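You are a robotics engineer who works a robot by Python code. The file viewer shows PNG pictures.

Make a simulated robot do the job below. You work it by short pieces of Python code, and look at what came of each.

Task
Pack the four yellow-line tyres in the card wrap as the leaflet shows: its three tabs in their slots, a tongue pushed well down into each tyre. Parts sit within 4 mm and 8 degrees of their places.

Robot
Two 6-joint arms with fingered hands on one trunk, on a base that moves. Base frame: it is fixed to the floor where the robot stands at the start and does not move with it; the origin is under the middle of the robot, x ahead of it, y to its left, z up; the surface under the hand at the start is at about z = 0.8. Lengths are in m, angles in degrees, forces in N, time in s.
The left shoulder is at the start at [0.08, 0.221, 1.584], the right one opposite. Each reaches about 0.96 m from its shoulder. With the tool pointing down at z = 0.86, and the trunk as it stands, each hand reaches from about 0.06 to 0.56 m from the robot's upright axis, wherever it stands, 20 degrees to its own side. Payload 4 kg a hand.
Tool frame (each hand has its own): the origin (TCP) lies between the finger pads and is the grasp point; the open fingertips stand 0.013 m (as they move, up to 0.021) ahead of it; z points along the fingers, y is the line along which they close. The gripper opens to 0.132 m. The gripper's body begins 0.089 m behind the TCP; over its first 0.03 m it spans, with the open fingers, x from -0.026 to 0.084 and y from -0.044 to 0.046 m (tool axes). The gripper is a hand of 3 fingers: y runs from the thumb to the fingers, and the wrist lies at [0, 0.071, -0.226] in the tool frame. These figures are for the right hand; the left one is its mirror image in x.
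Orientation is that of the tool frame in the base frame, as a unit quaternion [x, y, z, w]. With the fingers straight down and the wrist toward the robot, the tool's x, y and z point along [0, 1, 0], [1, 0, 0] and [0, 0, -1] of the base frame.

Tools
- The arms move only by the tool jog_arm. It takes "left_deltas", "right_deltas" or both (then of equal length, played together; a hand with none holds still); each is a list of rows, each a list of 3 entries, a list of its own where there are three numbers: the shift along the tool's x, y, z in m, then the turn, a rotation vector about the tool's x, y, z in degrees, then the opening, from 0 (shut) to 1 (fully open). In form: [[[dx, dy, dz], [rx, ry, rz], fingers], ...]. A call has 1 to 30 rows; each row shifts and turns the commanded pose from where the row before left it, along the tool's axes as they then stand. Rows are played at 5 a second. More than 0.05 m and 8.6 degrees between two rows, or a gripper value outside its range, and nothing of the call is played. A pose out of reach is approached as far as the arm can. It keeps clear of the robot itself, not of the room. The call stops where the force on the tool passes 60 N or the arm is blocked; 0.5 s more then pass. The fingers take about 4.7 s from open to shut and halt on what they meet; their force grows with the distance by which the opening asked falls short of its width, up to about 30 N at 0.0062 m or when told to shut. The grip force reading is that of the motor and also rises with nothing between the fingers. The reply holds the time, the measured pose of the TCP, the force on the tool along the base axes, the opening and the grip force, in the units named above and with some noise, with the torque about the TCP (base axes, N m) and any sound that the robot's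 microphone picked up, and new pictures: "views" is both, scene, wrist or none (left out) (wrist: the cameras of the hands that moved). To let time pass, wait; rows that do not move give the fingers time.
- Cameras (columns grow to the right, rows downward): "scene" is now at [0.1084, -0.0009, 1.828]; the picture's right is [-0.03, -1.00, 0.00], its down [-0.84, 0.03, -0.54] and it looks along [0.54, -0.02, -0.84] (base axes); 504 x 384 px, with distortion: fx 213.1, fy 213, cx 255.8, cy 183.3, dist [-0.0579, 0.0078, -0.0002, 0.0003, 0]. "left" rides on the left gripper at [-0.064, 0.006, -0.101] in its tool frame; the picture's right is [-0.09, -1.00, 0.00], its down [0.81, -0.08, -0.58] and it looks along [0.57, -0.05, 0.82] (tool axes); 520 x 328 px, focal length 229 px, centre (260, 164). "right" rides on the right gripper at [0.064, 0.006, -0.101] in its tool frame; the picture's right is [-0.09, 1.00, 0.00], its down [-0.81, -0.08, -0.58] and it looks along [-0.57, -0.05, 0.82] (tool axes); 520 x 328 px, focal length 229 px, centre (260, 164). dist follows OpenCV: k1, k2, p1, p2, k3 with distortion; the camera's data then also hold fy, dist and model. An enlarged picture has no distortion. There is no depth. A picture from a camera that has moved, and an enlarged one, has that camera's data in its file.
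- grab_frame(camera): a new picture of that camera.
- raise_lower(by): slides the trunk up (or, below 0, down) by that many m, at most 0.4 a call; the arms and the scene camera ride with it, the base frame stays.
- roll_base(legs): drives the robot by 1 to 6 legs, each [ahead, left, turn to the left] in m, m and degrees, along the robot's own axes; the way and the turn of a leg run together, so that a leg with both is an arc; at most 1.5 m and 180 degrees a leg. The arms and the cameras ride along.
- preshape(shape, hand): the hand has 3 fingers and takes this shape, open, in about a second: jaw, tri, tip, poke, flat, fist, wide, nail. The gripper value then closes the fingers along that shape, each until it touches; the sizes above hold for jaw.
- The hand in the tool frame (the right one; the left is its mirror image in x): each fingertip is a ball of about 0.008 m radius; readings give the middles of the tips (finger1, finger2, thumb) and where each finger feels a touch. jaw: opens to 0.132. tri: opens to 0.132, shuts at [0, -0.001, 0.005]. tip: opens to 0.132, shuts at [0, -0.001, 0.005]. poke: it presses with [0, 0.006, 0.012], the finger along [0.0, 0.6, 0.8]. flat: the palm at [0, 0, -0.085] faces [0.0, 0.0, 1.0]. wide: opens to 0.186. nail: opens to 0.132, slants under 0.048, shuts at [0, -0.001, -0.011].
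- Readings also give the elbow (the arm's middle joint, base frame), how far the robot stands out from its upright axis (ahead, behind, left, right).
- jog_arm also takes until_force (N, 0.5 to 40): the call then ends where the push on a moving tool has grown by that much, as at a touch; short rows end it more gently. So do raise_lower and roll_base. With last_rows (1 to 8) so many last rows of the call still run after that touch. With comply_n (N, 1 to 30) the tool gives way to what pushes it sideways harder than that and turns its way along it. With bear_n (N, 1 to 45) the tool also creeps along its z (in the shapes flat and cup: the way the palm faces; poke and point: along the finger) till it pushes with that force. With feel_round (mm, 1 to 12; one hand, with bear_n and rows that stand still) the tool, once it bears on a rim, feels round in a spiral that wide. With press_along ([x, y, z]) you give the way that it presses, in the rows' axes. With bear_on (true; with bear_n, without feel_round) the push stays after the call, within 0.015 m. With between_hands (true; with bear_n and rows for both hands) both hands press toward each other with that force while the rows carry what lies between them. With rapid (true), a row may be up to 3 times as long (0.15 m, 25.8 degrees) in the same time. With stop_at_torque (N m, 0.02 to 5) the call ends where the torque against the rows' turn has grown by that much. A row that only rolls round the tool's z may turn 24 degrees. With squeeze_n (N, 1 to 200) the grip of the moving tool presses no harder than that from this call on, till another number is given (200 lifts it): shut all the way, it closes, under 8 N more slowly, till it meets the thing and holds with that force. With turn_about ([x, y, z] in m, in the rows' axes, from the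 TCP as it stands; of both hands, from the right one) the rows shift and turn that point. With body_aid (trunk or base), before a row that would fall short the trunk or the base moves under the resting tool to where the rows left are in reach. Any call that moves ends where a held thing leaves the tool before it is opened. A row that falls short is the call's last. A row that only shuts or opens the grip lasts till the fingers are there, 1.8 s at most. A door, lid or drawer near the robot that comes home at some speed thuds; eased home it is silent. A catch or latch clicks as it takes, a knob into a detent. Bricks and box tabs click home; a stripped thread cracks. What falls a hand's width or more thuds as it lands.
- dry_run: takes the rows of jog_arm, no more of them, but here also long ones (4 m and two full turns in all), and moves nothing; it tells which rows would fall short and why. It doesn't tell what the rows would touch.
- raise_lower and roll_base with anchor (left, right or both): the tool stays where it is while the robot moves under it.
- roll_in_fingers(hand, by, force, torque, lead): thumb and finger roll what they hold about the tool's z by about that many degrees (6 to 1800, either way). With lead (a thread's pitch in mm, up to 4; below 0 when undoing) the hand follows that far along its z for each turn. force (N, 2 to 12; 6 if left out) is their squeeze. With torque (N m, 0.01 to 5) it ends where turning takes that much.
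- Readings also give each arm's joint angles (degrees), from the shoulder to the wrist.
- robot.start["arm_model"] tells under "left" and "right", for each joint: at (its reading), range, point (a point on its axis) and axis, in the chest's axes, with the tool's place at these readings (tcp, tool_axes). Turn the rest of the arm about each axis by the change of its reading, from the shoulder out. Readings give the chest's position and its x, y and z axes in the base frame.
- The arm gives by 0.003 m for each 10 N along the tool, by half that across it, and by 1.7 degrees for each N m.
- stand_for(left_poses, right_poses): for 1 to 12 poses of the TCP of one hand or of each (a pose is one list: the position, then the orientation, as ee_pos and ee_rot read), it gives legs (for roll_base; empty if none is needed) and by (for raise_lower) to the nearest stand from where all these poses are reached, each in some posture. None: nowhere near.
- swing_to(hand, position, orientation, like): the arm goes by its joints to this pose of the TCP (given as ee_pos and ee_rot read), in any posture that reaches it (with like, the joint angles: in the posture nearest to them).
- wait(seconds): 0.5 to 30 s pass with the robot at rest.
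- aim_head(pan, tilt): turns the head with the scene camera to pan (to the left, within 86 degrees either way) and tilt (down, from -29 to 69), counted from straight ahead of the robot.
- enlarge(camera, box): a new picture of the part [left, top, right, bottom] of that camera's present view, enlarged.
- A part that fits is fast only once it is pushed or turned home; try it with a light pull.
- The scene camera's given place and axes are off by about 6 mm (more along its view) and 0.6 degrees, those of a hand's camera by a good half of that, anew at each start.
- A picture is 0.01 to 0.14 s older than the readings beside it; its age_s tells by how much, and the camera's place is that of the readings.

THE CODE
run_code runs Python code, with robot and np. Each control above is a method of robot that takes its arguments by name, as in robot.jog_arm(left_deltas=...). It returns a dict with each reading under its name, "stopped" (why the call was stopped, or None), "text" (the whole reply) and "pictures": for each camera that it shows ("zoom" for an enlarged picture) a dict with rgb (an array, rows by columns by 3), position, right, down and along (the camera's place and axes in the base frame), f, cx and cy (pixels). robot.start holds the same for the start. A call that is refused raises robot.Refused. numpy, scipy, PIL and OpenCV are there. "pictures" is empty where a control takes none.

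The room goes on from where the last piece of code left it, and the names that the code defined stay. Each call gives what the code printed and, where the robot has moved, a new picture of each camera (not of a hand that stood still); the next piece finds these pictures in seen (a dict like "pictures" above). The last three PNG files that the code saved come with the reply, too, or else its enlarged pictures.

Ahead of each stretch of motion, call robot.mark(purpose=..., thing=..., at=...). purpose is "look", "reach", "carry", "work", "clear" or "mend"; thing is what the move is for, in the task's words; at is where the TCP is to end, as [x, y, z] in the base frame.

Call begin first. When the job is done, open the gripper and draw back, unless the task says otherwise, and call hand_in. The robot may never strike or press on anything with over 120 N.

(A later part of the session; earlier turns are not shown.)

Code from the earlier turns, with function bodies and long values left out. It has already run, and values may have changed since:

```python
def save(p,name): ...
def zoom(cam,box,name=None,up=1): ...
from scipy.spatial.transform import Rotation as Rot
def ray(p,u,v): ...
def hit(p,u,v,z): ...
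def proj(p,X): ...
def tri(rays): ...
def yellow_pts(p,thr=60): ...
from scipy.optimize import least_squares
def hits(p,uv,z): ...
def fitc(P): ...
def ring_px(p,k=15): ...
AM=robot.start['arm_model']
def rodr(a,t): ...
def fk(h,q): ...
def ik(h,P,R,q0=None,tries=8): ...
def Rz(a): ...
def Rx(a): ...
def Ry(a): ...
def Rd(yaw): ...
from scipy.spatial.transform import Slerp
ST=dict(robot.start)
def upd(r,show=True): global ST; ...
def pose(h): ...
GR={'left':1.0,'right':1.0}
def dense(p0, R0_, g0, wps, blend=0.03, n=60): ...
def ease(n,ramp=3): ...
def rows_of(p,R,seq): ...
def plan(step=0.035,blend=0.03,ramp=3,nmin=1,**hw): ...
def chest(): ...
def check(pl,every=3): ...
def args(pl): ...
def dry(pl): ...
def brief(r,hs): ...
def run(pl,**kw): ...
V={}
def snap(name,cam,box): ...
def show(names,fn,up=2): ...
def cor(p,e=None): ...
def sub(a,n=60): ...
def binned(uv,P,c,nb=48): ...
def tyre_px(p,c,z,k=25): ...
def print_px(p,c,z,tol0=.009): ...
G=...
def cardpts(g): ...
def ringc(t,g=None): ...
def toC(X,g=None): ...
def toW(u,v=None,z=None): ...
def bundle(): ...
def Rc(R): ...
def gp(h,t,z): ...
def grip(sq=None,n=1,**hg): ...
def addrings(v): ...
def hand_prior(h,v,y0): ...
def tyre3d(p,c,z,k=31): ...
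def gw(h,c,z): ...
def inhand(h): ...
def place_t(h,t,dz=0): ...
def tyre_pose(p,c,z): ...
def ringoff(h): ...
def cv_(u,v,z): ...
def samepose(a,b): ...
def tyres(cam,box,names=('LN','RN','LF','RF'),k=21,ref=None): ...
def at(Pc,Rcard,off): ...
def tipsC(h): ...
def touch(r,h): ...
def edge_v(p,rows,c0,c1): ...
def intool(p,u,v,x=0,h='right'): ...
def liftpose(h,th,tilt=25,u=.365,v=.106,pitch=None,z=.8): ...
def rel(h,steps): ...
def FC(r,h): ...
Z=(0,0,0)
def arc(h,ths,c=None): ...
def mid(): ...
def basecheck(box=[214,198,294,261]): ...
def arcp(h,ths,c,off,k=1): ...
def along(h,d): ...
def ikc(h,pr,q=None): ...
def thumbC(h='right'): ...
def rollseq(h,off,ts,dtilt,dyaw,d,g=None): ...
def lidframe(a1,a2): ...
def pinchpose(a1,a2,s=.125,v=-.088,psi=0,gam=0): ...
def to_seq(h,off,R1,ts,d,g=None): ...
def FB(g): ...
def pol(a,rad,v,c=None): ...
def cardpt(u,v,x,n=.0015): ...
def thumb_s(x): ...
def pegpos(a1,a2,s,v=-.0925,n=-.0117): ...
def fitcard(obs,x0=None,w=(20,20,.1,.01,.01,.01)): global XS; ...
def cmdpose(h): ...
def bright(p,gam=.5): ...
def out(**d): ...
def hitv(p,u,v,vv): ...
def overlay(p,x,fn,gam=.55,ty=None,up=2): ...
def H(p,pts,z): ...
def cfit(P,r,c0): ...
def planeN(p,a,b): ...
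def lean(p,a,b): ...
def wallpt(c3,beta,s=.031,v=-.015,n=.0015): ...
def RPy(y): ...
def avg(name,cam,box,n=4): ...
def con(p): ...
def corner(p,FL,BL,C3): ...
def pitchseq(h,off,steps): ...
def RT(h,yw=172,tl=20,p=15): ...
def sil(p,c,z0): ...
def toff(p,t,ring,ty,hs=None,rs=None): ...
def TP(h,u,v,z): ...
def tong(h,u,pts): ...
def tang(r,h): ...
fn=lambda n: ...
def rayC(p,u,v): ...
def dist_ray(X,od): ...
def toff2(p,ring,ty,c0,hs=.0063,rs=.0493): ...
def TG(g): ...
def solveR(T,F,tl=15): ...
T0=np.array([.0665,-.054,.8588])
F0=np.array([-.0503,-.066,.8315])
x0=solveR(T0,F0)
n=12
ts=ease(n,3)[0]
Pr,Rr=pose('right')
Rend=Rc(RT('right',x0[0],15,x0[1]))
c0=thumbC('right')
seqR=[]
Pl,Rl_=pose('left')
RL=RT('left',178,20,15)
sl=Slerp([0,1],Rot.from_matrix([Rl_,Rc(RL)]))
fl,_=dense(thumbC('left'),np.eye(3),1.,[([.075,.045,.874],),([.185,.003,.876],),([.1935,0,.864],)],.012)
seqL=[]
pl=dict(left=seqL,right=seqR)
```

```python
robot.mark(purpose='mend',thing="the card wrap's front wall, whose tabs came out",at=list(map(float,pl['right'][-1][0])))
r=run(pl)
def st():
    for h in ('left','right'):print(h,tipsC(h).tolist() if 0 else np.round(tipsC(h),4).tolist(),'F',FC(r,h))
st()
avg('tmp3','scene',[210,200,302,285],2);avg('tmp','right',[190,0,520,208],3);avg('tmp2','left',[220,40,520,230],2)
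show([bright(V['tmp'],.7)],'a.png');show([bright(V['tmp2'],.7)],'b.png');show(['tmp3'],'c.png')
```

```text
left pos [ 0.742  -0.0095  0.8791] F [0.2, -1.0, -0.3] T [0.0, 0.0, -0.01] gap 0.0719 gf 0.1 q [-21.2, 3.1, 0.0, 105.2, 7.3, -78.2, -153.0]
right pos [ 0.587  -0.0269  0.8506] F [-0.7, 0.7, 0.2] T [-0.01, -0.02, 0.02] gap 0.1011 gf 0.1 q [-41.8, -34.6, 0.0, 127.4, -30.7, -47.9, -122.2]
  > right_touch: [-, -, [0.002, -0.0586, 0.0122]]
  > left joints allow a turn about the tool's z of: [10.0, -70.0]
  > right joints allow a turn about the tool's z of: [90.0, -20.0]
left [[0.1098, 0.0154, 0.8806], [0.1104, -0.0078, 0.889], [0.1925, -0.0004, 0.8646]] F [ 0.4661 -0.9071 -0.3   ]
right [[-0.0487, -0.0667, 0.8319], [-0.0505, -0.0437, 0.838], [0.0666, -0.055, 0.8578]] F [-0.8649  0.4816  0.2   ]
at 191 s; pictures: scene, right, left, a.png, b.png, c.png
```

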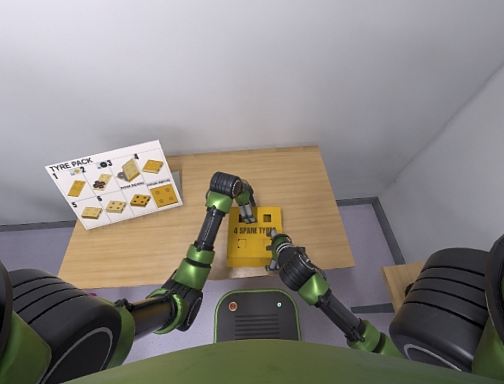

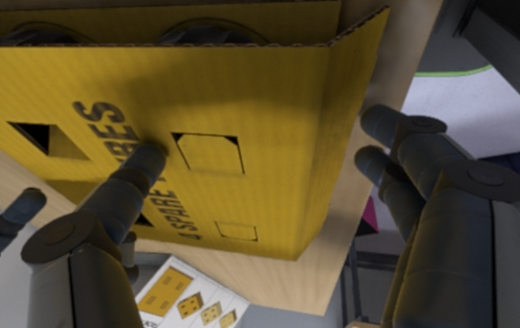

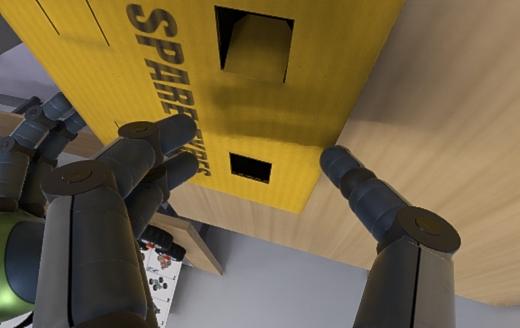

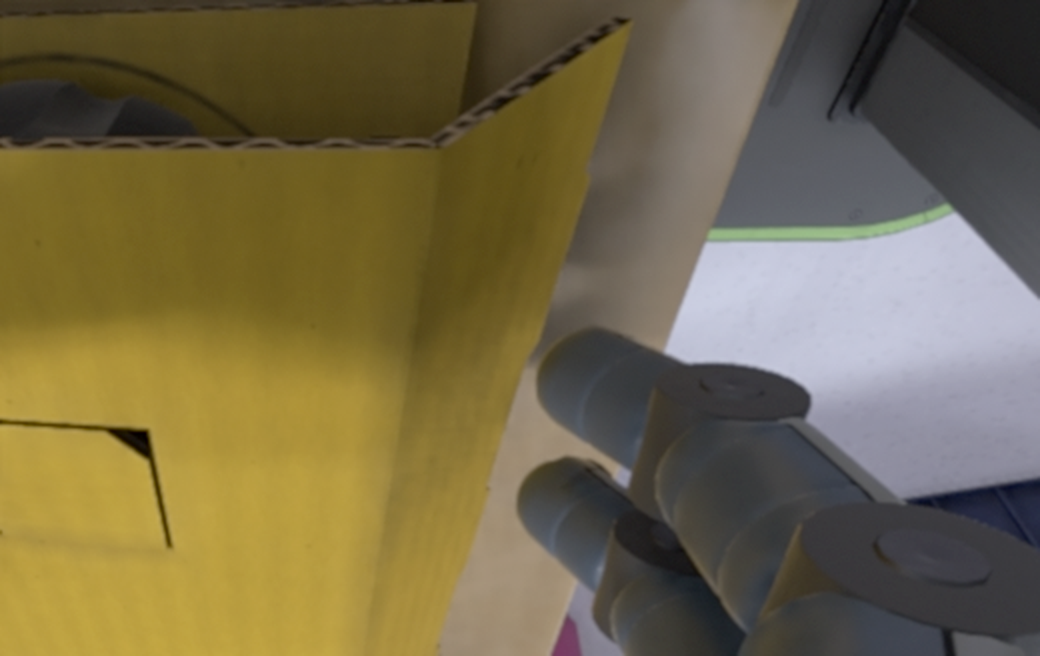

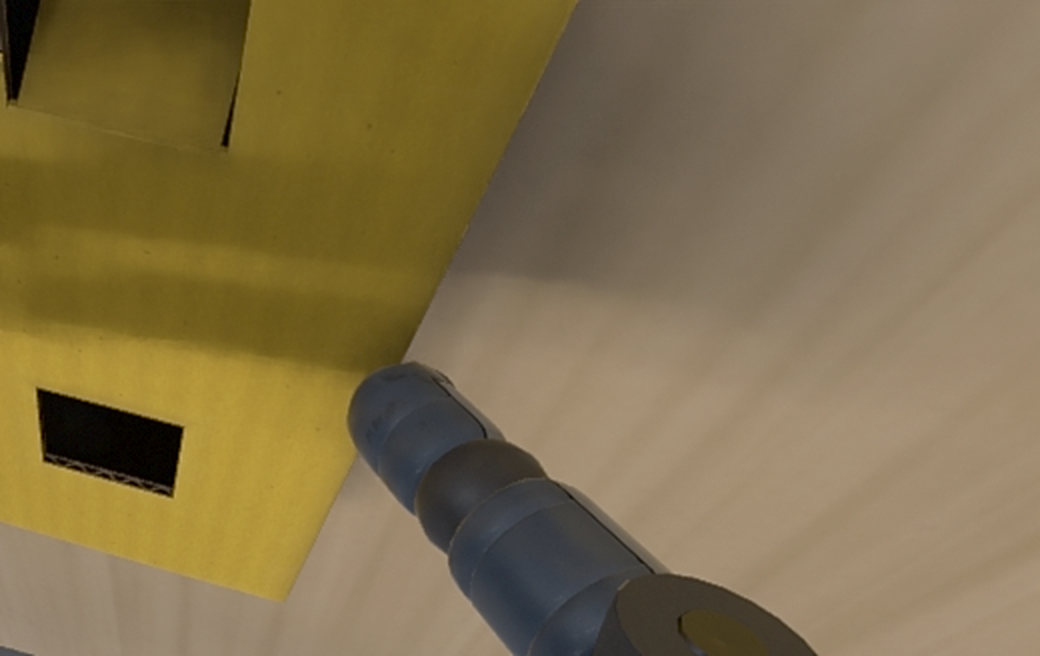

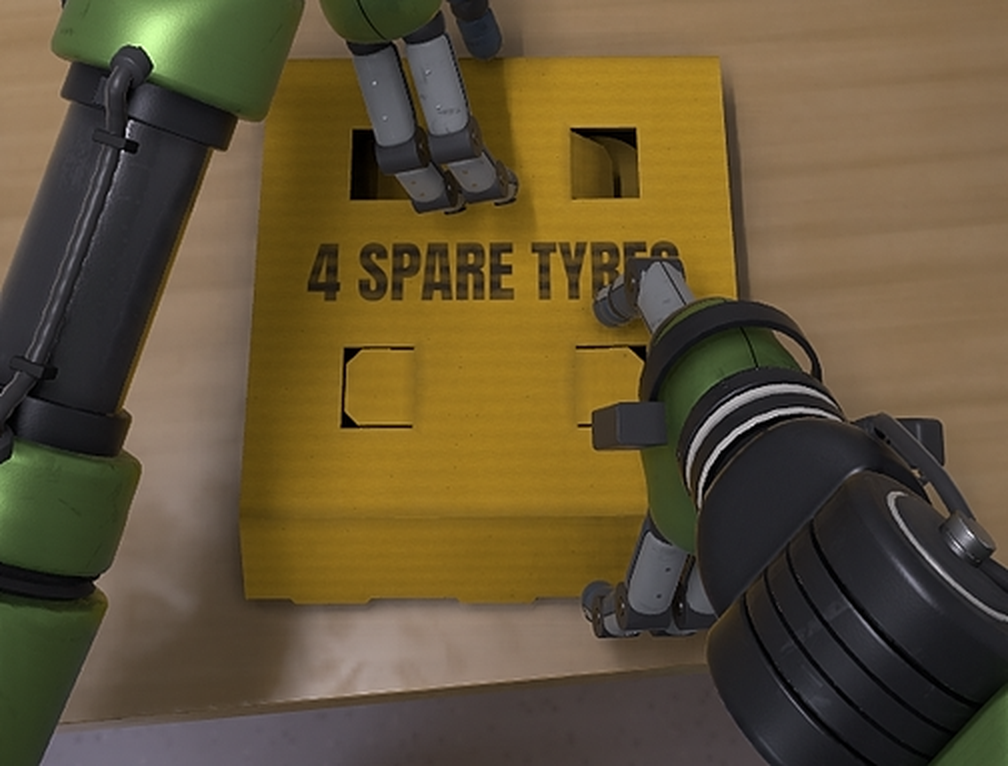

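```python
corner(V['tmp'],(477,4),(633,20),(443,149))
print('back edge L',H(V['tmp2'],[(578,0),(404,360),(285,601)],.8485),H(V['tmp2'],[(578,0),(404,360),(285,601)],.850))
print('scene',H(V['tmp3'],[(482,57),(720,57)],.8484),'thumb',H(V['tmp3'],[(484,39)],.8646))
p=cor(V['tmp2']);print(proj(p,toW(tipsC('left')[2]))*2)
p=cor(V['tmp']);print(proj(p,toW(tipsC('right')[0]))*2,proj(p,toW(tipsC('right')[1]))*2)
print(hitv(V['tmp'],0,151,-.108),hitv(V['tmp'],443,149,-.1065),hitv(V['tmp'],633,20,-.106))
```

```text
FL [-0.0251 -0.1067  0.803 ] wall end (outer) rel [-0.0184  0.0097] c3 outer rel [0.0059 0.0454] beta 55.8 len 0.0432
back edge L [[ 0.1937  0.0556]
 [ 0.1927 -0.0075]
 [ 0.1902 -0.1149]] [[ 0.1934  0.0563]
 [ 0.1924 -0.0059]
 [ 0.1899 -0.1118]]
scene [[ 0.1927 -0.    ]
 [ 0.1896 -0.1121]] thumb [[ 0.1941 -0.0012]]
[[406.4496 403.4672]]
[[604.953  369.2786]] [[579.6523 501.5422]]
[ 0.0282 -0.108   0.8497] [-0.0192 -0.1065  0.848 ] [-0.044  -0.106   0.8104]
at 191 s; pictures: none, as the robot has not moved
```

```python
pl=dict(left=rel('left',[(.002,0,-.001),(0,0,-.001)]+[Z]*4+[(.001,0,0)]*3+[Z]*2))
robot.mark(purpose='mend',thing="hold the card wrap at its back edge",at=list(map(float,pl['left'][-1][0]+[0,0,-.007])))
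r=run(pl,bear_n=10,bear_on=True,press_along=along('left',(0,0,-1)));st()
avg('tmp3','scene',[210,200,302,285],2);avg('tmp','right',[240,0,420,113],3);avg('tmp2','left',[220,40,520,230],2)
show([bright(V['tmp'],.7)],'a.png');show([bright(V['tmp2'],.7)],'b.png');show(['tmp3'],'c.png')
```

```text
left pos [ 0.7473 -0.0105  0.8529] F [0.3, -1.7, 9.5] T [0.2, 0.41, 0.01] gap 0.0731 gf 0.2 q [-20.8, 3.7, 0.0, 100.2, 7.7, -74.3, -153.9]
  > left_mean force: [1.03, 0.15, 6.22]
  > left_still pressing with: 10
  > left_touch: [[-0.0159, 0.0491, 0.0137], -, -]
  > right_mean force: [0.0, 0.07, -0.12]
  > left joints allow a turn about the tool's z of: [10.0, -80.0]
left [[0.1101, 0.0149, 0.8568], [0.1145, -0.0076, 0.8637], [0.1994, 0.0001, 0.8376]] F [0.9496 0.4262 6.22  ]
right [[-0.0489, -0.0669, 0.8316], [-0.0507, -0.0439, 0.8377], [0.0677, -0.0547, 0.8588]] F [-0.0192  0.0673 -0.12  ]
at 194 s; pictures: scene, left, a.png, b.png, c.png
```

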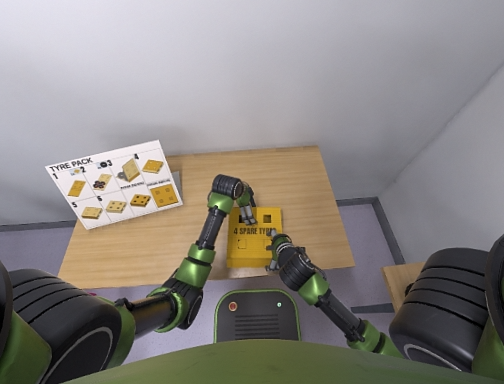

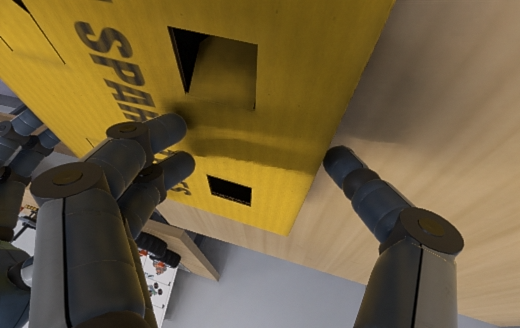

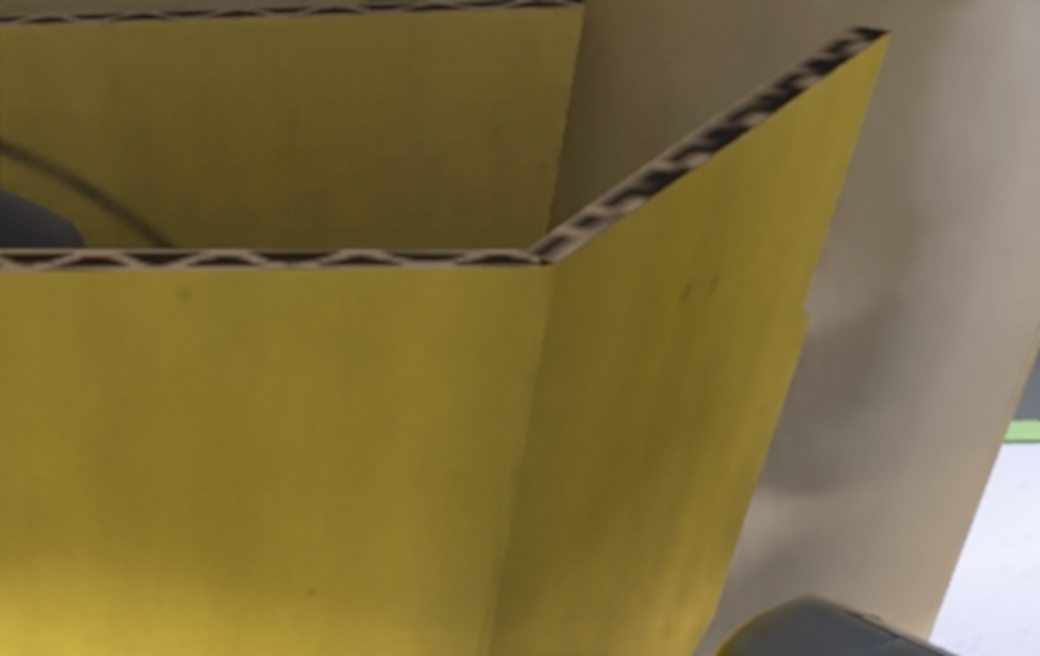

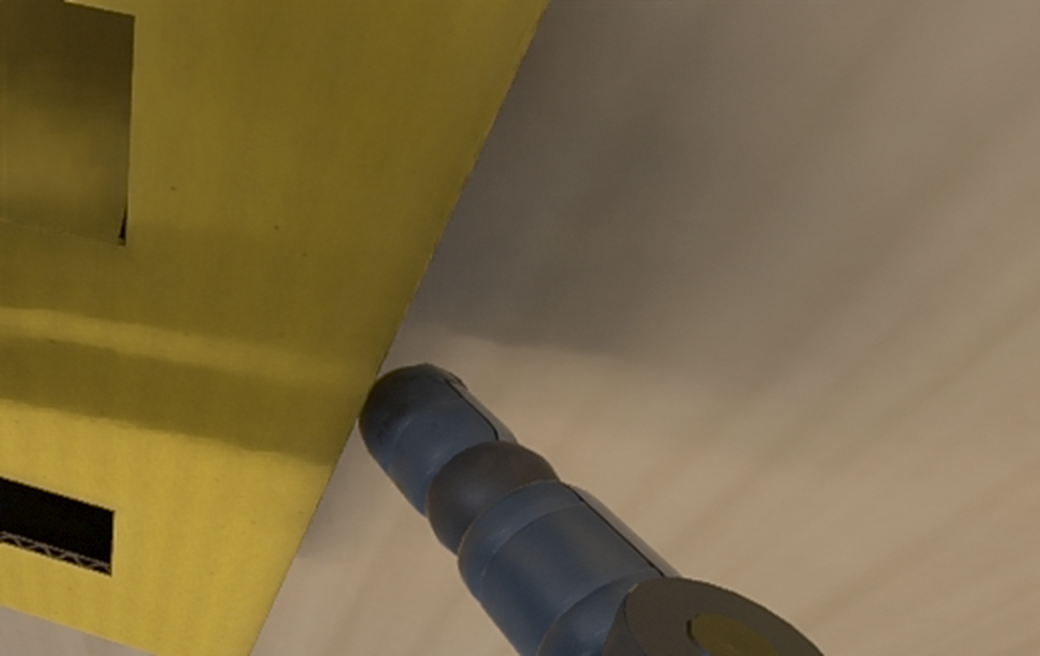

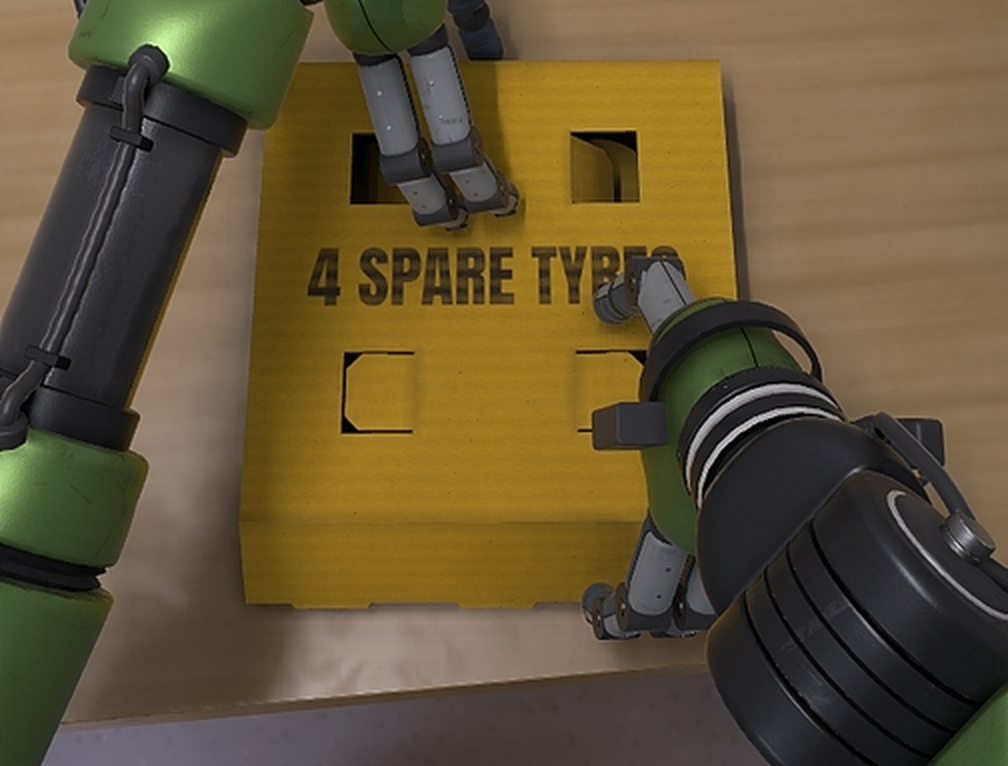

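```python
corner(V['tmp'],(585,6),(890,33),(553,265))
print(ST['left_fingertips'],touch(r,'left'))
P,R=pose('left');o=np.array(touch(r,'left')[0])-ST['left_fingertips'][0];print(o,np.linalg.norm(o),Rz(G['hd']).T@R@o)
print('back edge L',H(V['tmp2'],[(549,0),(380,372),(250,655)],.849),'scene',H(V['tmp3'],[(482,60)],.8484))
avg('tmp4','left',[110,85,230,205],3);avg('tmp5','right',[0,170,140,280],3)
show([bright(V['tmp4'],.7)],'a.png');show([bright(V['tmp5'],.7)],'b.png')
```

```text
FL [-0.0252 -0.1069  0.803 ] wall end (outer) rel [-0.0196  0.0095] c3 outer rel [0.0043 0.0446] beta 55.8 len 0.0425
[[-0.0111, 0.0472, 0.0052], [0.0126, 0.0435, 0.0052], [-0.0005, -0.0447, 0.0039]] [[-0.0159, 0.0491, 0.0137], None, None]
[-0.0048  0.0019  0.0085] 0.009944847912361455 [-0.0042  0.0018 -0.0088]
back edge L [[ 0.1918  0.0654]
 [ 0.1908  0.0152]
 [ 0.1884 -0.0969]] scene [[0.191 0.   ]]
at 194 s; pictures: a.png, b.png
```

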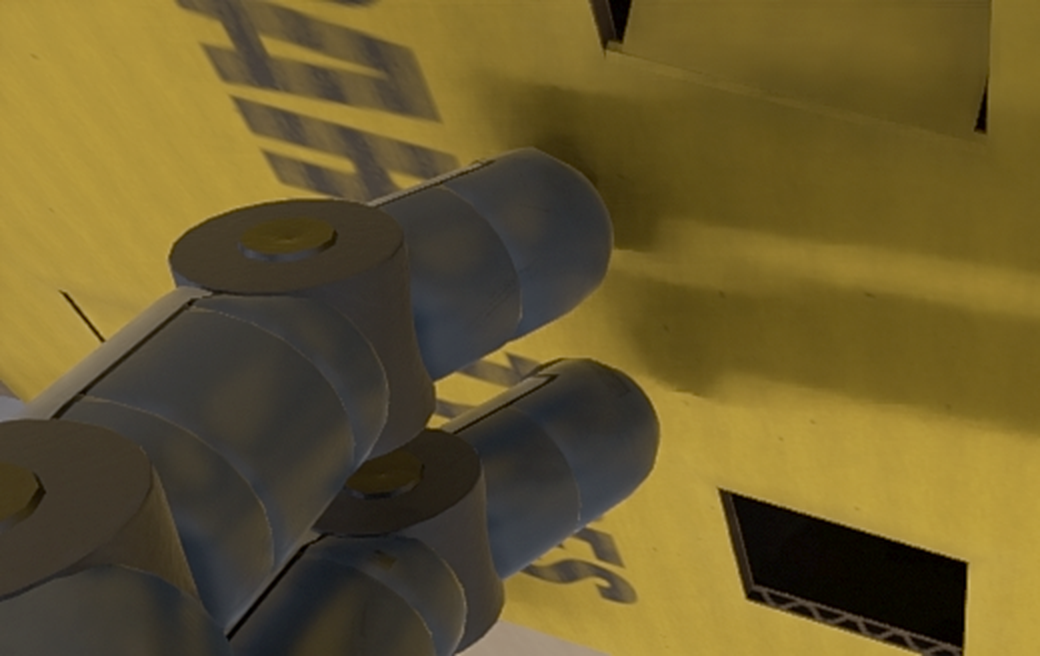

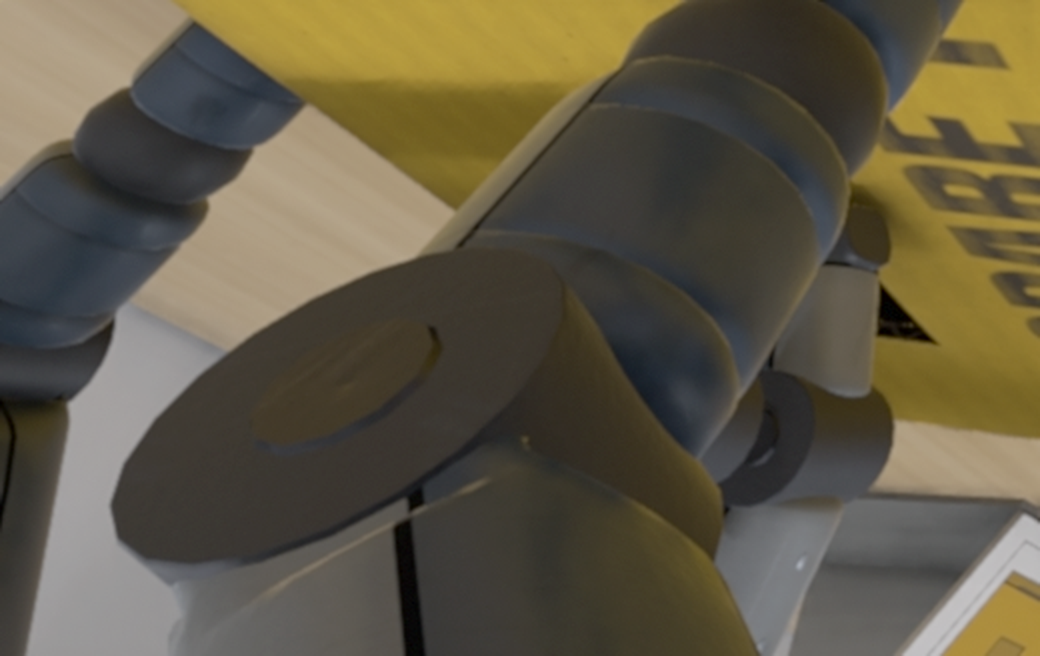

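```python
FL1=lambda g:FB(g)*[-1,1,1]
Pc,Rl_=cmdpose('left');c0=toC(Pc+Rl_@FL1(.55));print(c0)
RL=RT('left',174,20,14);sl=Slerp([0,1],Rot.from_matrix([Rl_,Rc(RL)]))
pts=[(.114,.014,.861),(.120,.011,.866),(.134,.004,.868),(.152,-.005,.868),(.169,-.013,.867),(.179,-.018,.864),(.183,-.02,.861),(.183,-.02,.8585)]
gs=np.linspace(.59,.85,8)
seq=[]
for i,(p,g) in enumerate(zip(pts,gs)):
    R=sl(min(1,(i+1)/6)).as_matrix();seq.append((toW(*p)-R@FL1(g),R,g))
robot.mark(purpose='mend',thing="hold the card wrap at its back edge",at=list(map(float,seq[-1][0])))
r=upd(robot.jog_arm(left_deltas=rows_of(Pc,Rl_,seq)));GR['left']=.85;st()
f1=tipsC('left')[0];du=float(np.clip(.1845-f1[0],-.004,.004))
if abs(f1[0]-.184)<.005 and tipsC('left')[2][2]>.824:
    pl=dict(left=rel('left',[(du,0,-.001),(0,0,-.001)]+[Z]*3+[(.0012,0,0)]*4+[Z]*2))
    r=run(pl,bear_n=12,bear_on=True,press_along=along('left',(0,0,-1)));st()
avg('tmp3','scene',[210,190,302,275],2);avg('tmp','right',[240,0,420,113],3);avg('tmp2','left',[60,20,360,210],2)
show([bright(V['tmp'],.7)],'a.png');show([bright(V['tmp2'],.7)],'b.png');show(['tmp3'],'c.png')
```

```text
[0.1126 0.0153 0.8541]
left [[0.1835, -0.0194, 0.8566], [0.1862, -0.0425, 0.8647], [0.3095, -0.0282, 0.8299]] F [-0.9211 -0.782  -0.3   ]
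right [[-0.0486, -0.0671, 0.8318], [-0.0504, -0.0441, 0.8379], [0.0692, -0.0547, 0.8587]] F [0.2885 0.0821 0.9   ]
left pos [ 0.8307 -0.0669  0.8451] F [-3.1, 1.7, 17.1] T [0.49, 1.13, 0.02] gap 0.1135 gf 0.0 q [-21.1, 19.5, 0.0, 77.9, 5.0, -68.9, -150.2]
  > left_mean force: [-3.1, 0.46, 14.49]
  > left_still pressing with: 12
  > left_touch: [[-0.0157, 0.0711, 0.0123], -, -]
  > right_mean force: [0.08, -0.01, 0.17]
  > left joints allow a turn about the tool's z of: [10.0, -130.0]
left [[0.1862, -0.0182, 0.8561], [0.1916, -0.0427, 0.8618], [0.3138, -0.0284, 0.8233]] F [-3.1075 -0.4062 14.49  ]
right [[-0.0501, -0.0648, 0.8324], [-0.0519, -0.0418, 0.8385], [0.0677, -0.0524, 0.8593]] F [0.0797 0.0123 0.17  ]
at 199 s; pictures: scene, left, a.png, b.png, c.png
```

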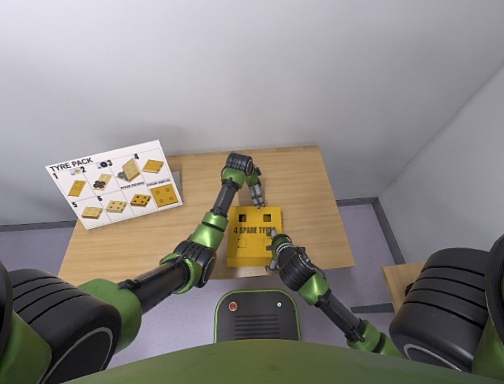

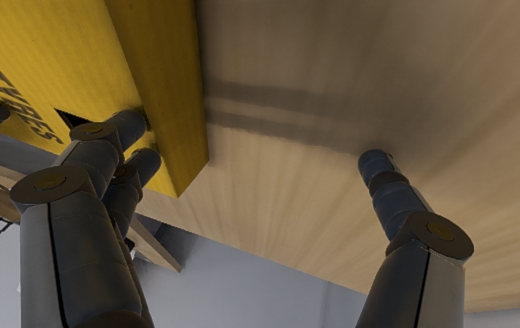

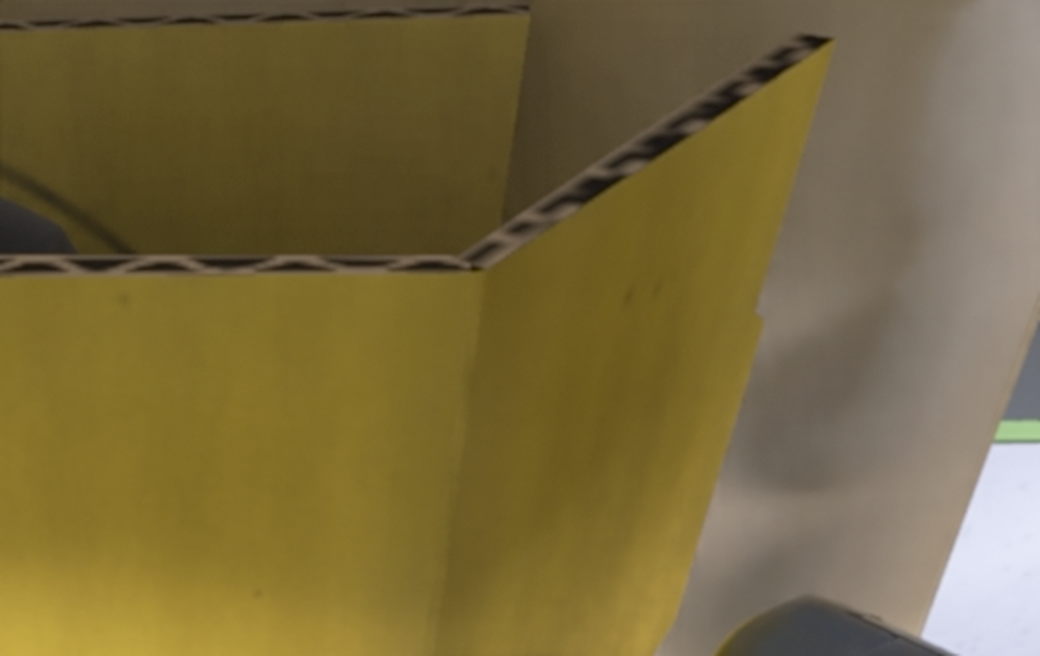

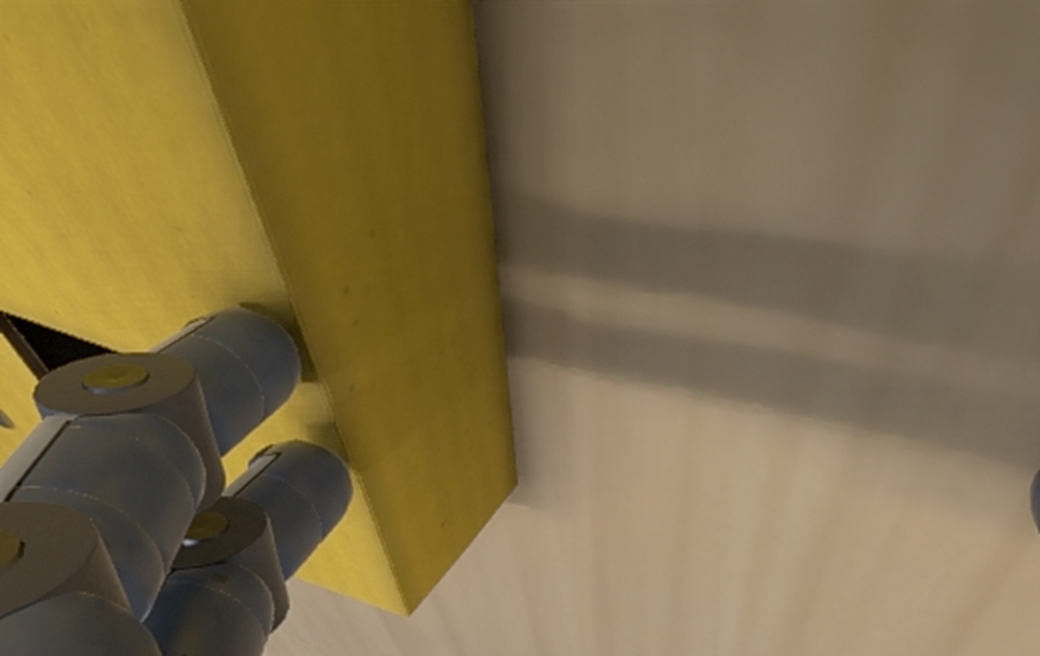

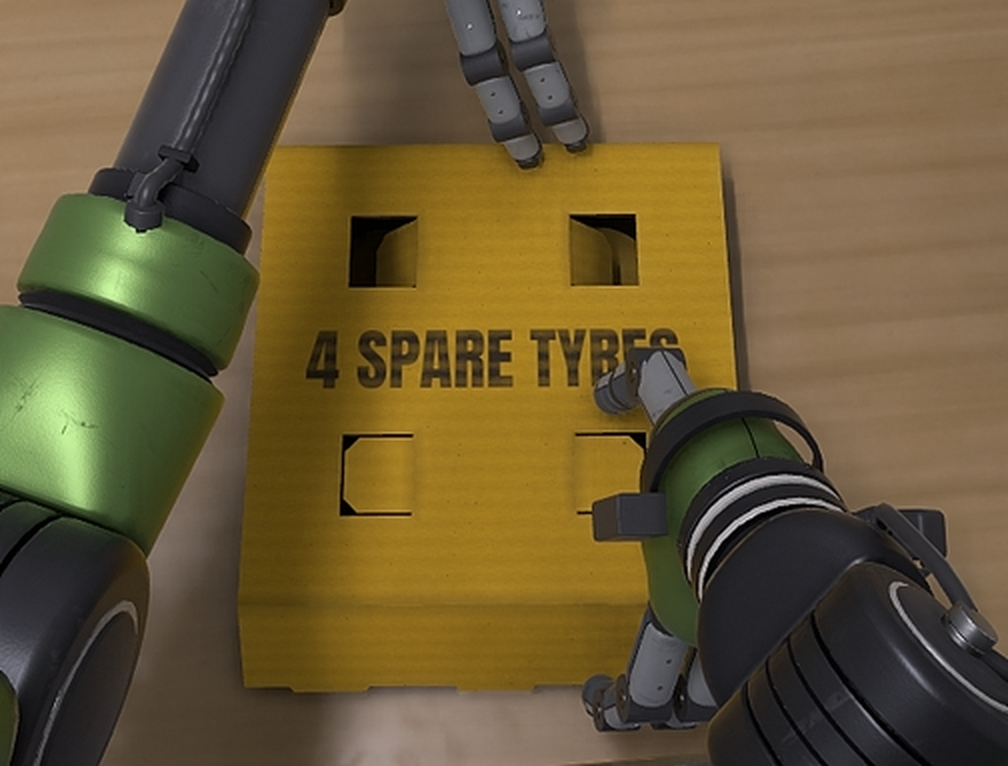

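```python
corner(V['tmp'],(530,13),(834,40),(487,271))
print(ST['left_fingertips'],touch(r,'left'))
P,R=pose('left');o=np.array(touch(r,'left')[0])-ST['left_fingertips'][0];print(o,np.linalg.norm(o),Rz(G['hd']).T@R@o)
print('back top',H(V['tmp2'],[(183,0),(290,300),(410,615)],.849),'bottom',H(V['tmp2'],[(472,0),(497,250),(517,484)],.8012))
print('scene',H(V['tmp3'],[(482,143)],.8484));print(ST['text'])
```

```text
FL [-0.0226 -0.1052  0.803 ] wall end (outer) rel [-0.02    0.0094] c3 outer rel [0.0038 0.0445] beta 55.8 len 0.0425
[[-0.013, 0.0671, 0.0042], [0.0125, 0.0639, 0.0056], [0.0002, -0.0644, 0.0042]] [[-0.0157, 0.0711, 0.0123], None, None]
[-0.0027  0.004   0.0081] 0.00942867965305853 [-0.0062 -0.0002 -0.0071]
back top [[ 0.1931  0.0253]
 [ 0.1916 -0.0147]
 [ 0.1904 -0.1139]] bottom [[ 0.1988  0.0097]
 [ 0.1981 -0.0366]
 [ 0.1958 -0.1166]]
scene [[ 0.1938 -0.0003]]
time_s: 198.8
left_ee_pos: [0.8307, -0.0669, 0.8451]
left_ee_rot: [-0.614, 0.76, 0.012, -0.214]
left_contact_force: [-3.1, 1.7, 17.1]
left_mean force: [-3.1, 0.46, 14.49]
left_still pressing with: 12
left_ft_torque: [0.49, 1.13, 0.02]
left_finger_gap: 0.1135
left_gripper_force: 0.0
left_shape: nail
left_fingertips: [[-0.013, 0.0671, 0.0042], [0.0125, 0.0639, 0.0056], [0.0002, -0.0644, 0.0042]]
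left_touch: [[-0.0157, 0.0711, 0.0123], -, -]
left_joint angles: [-21.1, 19.5, 0.0, 77.9, 5.0, -68.9, -150.2]
left_elbow: [0.564, 0.2099, 1.0667]
right_ee_pos: [0.5862, -0.0247, 0.8511]
right_ee_rot: [-0.606, 0.78, 0.001, 0.157]
right_contact_force: [0.3, 0.0, -0.3]
right_mean force: [0.08, -0.01, 0.17]
right_ft_torque: [-0.03, -0.01, 0.03]
right_finger_gap: 0.1021
right_gripper_force: 0.0
right_shape: jaw
right_fingertips: [[0.012, 0.059, 0.0049], [-0.0119, 0.0595, 0.0045], [-0.0007, -0.0618, 0.0038]]
right_joint angles: [-41.8, -34.6, 0.0, 127.3, -30.6, -47.9, -122.2]
right_elbow: [0.1581, -0.2016, 1.0736]
left joints allow a turn about the tool's z of: [10.0, -130.0]
trunk travel left (down, up): [-0.656, 0.184]
robot x, y, heading: [0.2999, 0.1116, -15.1]
stands out: [0.647, 0.29, 0.313, 0.42]
chest position: [0.2994, 0.1116, 1.4035]
chest axes: [[0.9655, -0.2605, 0.0002], [0.2605, 0.9655, 0.0005], [-0.0004, -0.0004, 1.0]]
head pan, tilt: [-1.8, 57.4]
at 199 s; pictures: none, as the robot has not moved
```

```python
gR=GR['right'];P,R=pose('right');A=Rz(G['hd']);off=np.array(ST['right_fingertips'][0]);c0=toC(P+R@off)
path=[(None,-2.5),(((-.0171,.8465),50,.031),-5),(((-.0171,.8465),56,.031),-6.5),(((-.0165,.847),63,.030),-7),(((-.0155,.8485),70,.029),-7),(((-.0145,.8505),77,.028),-7),(((-.014,.852),82,.0273),-7),(((-.014,.8523),85,.027),-7)]
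seq=[]
for w,dp in path:
    c=c0+[.001,0,-.002] if w is None else wallpt(w[0],w[1],w[2],c0[1],.0097)
    R1=A@Ry(dp)@A.T@R;seq.append((toW(c)-R1@off,R1,gR));print(c,toC(seq[-1][0]+R1@TG(gR)))
pl=dict(right=seq+[seq[-1]]*2)
d=robot.dry_run(**args(pl));print(d['text'][:60])
if 'every row' in d['text']:
    robot.mark(purpose='mend',thing="fold the card wrap's front wall down again",at=list(map(float,seq[-1][0])))
    r=run(pl);st()
    avg('tmp3','scene',[210,190,302,275],2);avg('tmp','right',[240,0,420,113],3);avg('tmp2','scene',[222,247,258,269])
    show([bright(V['tmp'],.7)],'a.png');show([con(V['tmp2'])],'b.png');show(['tmp3'],'c.png')
```

```text
[-0.0491 -0.0648  0.8304] [ 0.0662 -0.0531  0.8618]
[-0.0445 -0.0648  0.829 ] [ 0.0694 -0.0531  0.8654]
[-0.0425 -0.0648  0.8262] [ 0.0703 -0.0531  0.8656]
[-0.0388 -0.0648  0.8247] [ 0.0737 -0.0531  0.865 ]
[-0.0345 -0.0648  0.8246] [ 0.0779 -0.0531  0.8649]
[-0.0303 -0.0648  0.8254] [ 0.0822 -0.0531  0.8658]
[-0.0274 -0.0648  0.8263] [ 0.0851 -0.0531  0.8667]
[-0.026  -0.0648  0.8262] [ 0.0865 -0.0531  0.8666]
every row is in reach
right fingertips at the last pose, as 
right pos [ 0.6066 -0.0314  0.8514] F [-1.6, -0.2, -0.4] T [0.0, 0.02, 0.0] gap 0.1042 gf 0.1 q [-42.2, -34.7, 0.0, 125.0, -40.0, -41.8, -115.5]
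  > left_mean force: [1.4, 0.52, 11.43]
  > left_still pressing with: 12
  > left_touch: [[-0.016, 0.0627, 0.014], -, -]
  > right_mean force: [-1.43, -0.06, 0.07]
  > right_touch: [[0.0131, 0.0551, 0.0099], -, -]
  > right joints allow a turn about the tool's z of: [110.0, -10.0]
left [[0.1957, -0.0206, 0.8573], [0.1936, -0.0438, 0.8664], [0.3163, -0.0299, 0.8295]] F [ 1.2042  0.8834 11.43  ]
right [[-0.028, -0.0653, 0.8256], [-0.0284, -0.0426, 0.8318], [0.0876, -0.0534, 0.8672]] F [-1.359  -0.4492  0.07  ]
at 203 s; pictures: scene, right, a.png, b.png, c.png
```

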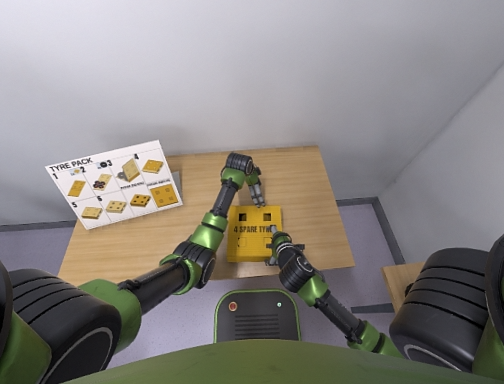

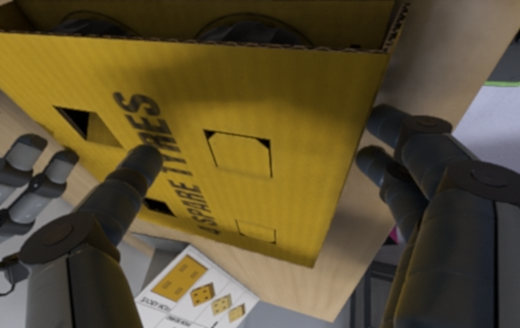

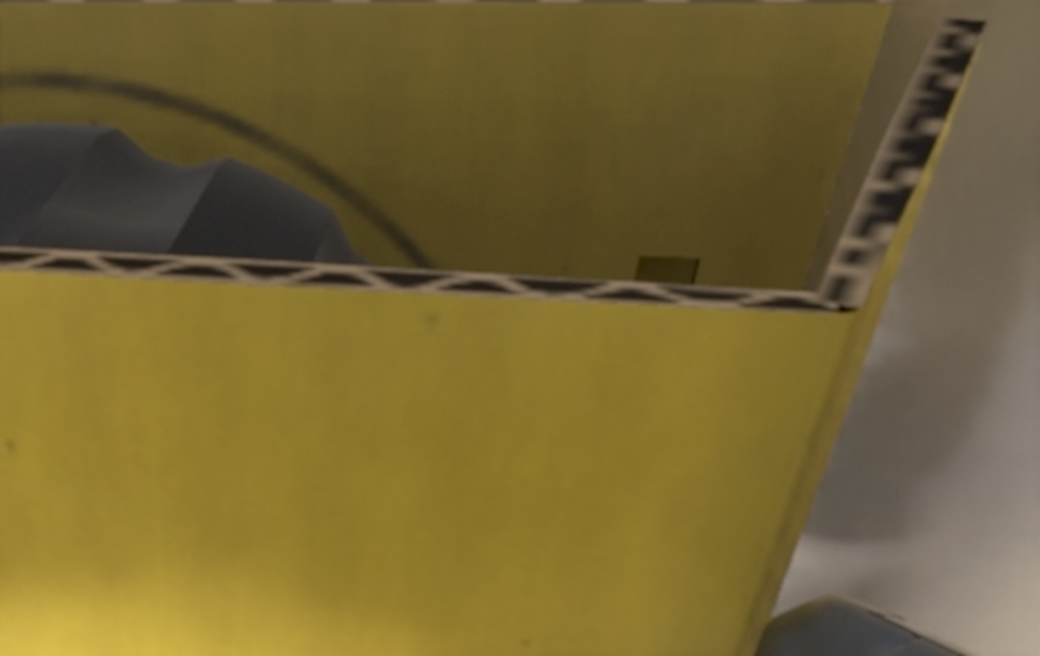

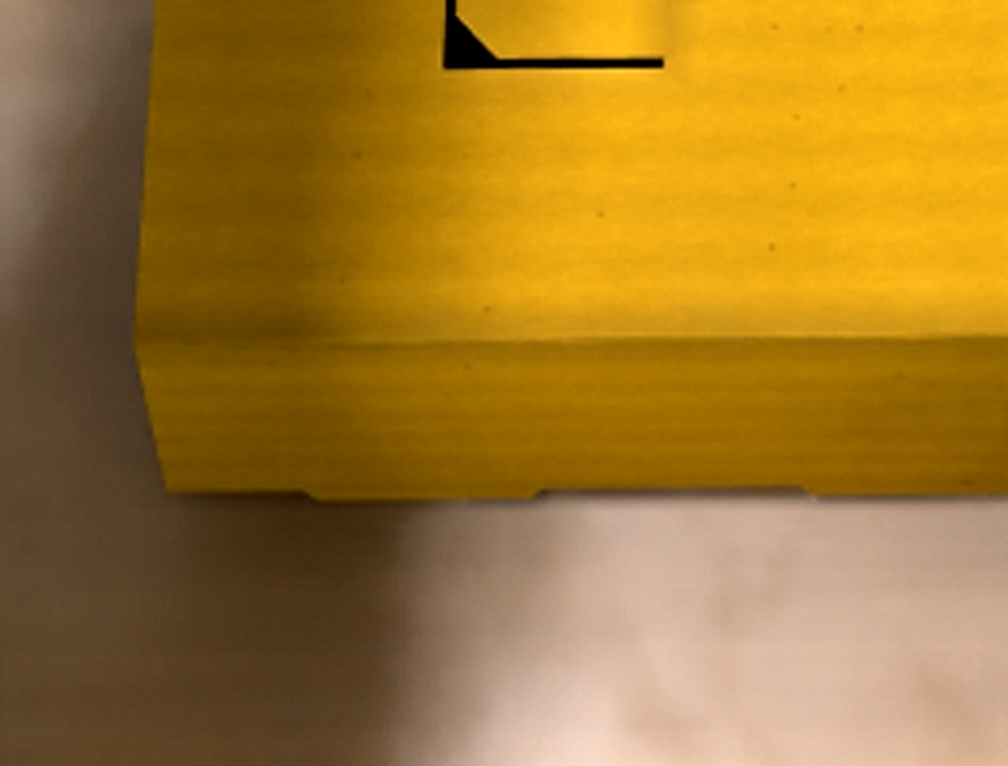

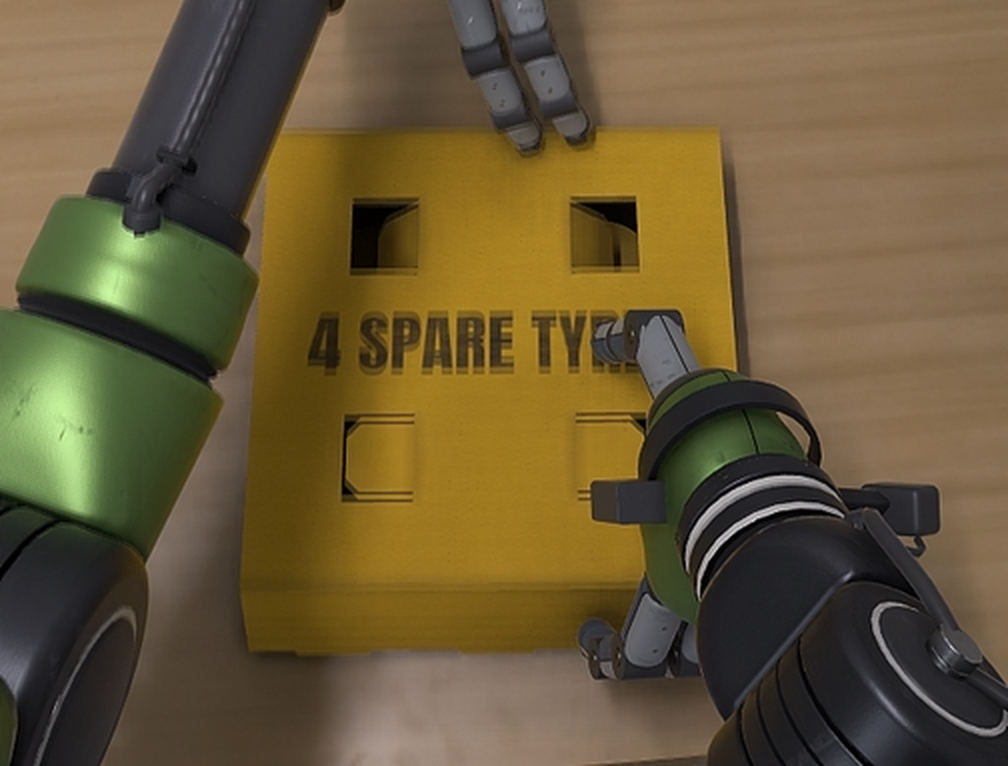

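```python
corner(V['tmp'],(895,3),(987,22),(859,311))
print(ST['left_fingertips'])
for i in range(3):
    r=upd(robot.wait(seconds=.5));print(r['time_s'],ST['left_fingertips'][0],touch(r,'left'));st()
snap('tmp3','scene',[210,190,302,275]);snap('tmp','right',[240,0,420,113]);snap('tmp2','left',[60,20,360,210])
show([bright(V['tmp'],.7)],'a.png');show([bright(V['tmp2'],.7)],'b.png');show(['tmp3'],'c.png')
```

```text
FL [-0.0197 -0.1069  0.803 ] wall end (outer) rel [-0.0053  0.0043] c3 outer rel [0.0047 0.0469] beta 76.7 len 0.0438
[[-0.012, 0.0591, 0.0058], [0.0125, 0.0639, 0.0056], [0.0002, -0.0644, 0.0042]]
203.4 [-0.0117, 0.0674, 0.0047] [[-0.0156, 0.0712, 0.0121], None, None]
left [[0.1871, -0.0197, 0.8557], [0.1928, -0.0427, 0.8615], [0.3154, -0.0284, 0.8244]] F [ 3.0858 -0.7229 10.13  ]
right [[-0.0269, -0.0666, 0.826], [-0.0287, -0.0432, 0.8321], [0.0874, -0.054, 0.8673]] F [-3.4543  0.3373 -0.82  ]
204.0 [-0.0122, 0.0668, 0.0048] [[-0.0154, 0.0714, 0.0121], None, None]
left [[0.1876, -0.0192, 0.8552], [0.1928, -0.0427, 0.8613], [0.3153, -0.0282, 0.824]] F [ 1.7601 -0.8507 10.92  ]
right [[-0.0252, -0.067, 0.8259], [-0.0278, -0.0432, 0.8321], [0.0883, -0.054, 0.8673]] F [-3.7842  0.1083 -0.15  ]
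204.6 [-0.0124, 0.0662, 0.0042] [[-0.0158, 0.0704, 0.0111], None, None]
left [[0.1882, -0.0189, 0.8558], [0.1928, -0.0428, 0.8616], [0.3152, -0.0281, 0.824]] F [ 1.568  -0.6142 11.92  ]
right [[-0.0252, -0.067, 0.8259], [-0.0278, -0.0432, 0.8321], [0.0883, -0.054, 0.8673]] F [-3.6603  0.3307 -0.73  ]
at 205 s; pictures: scene, a.png, b.png, c.png
```

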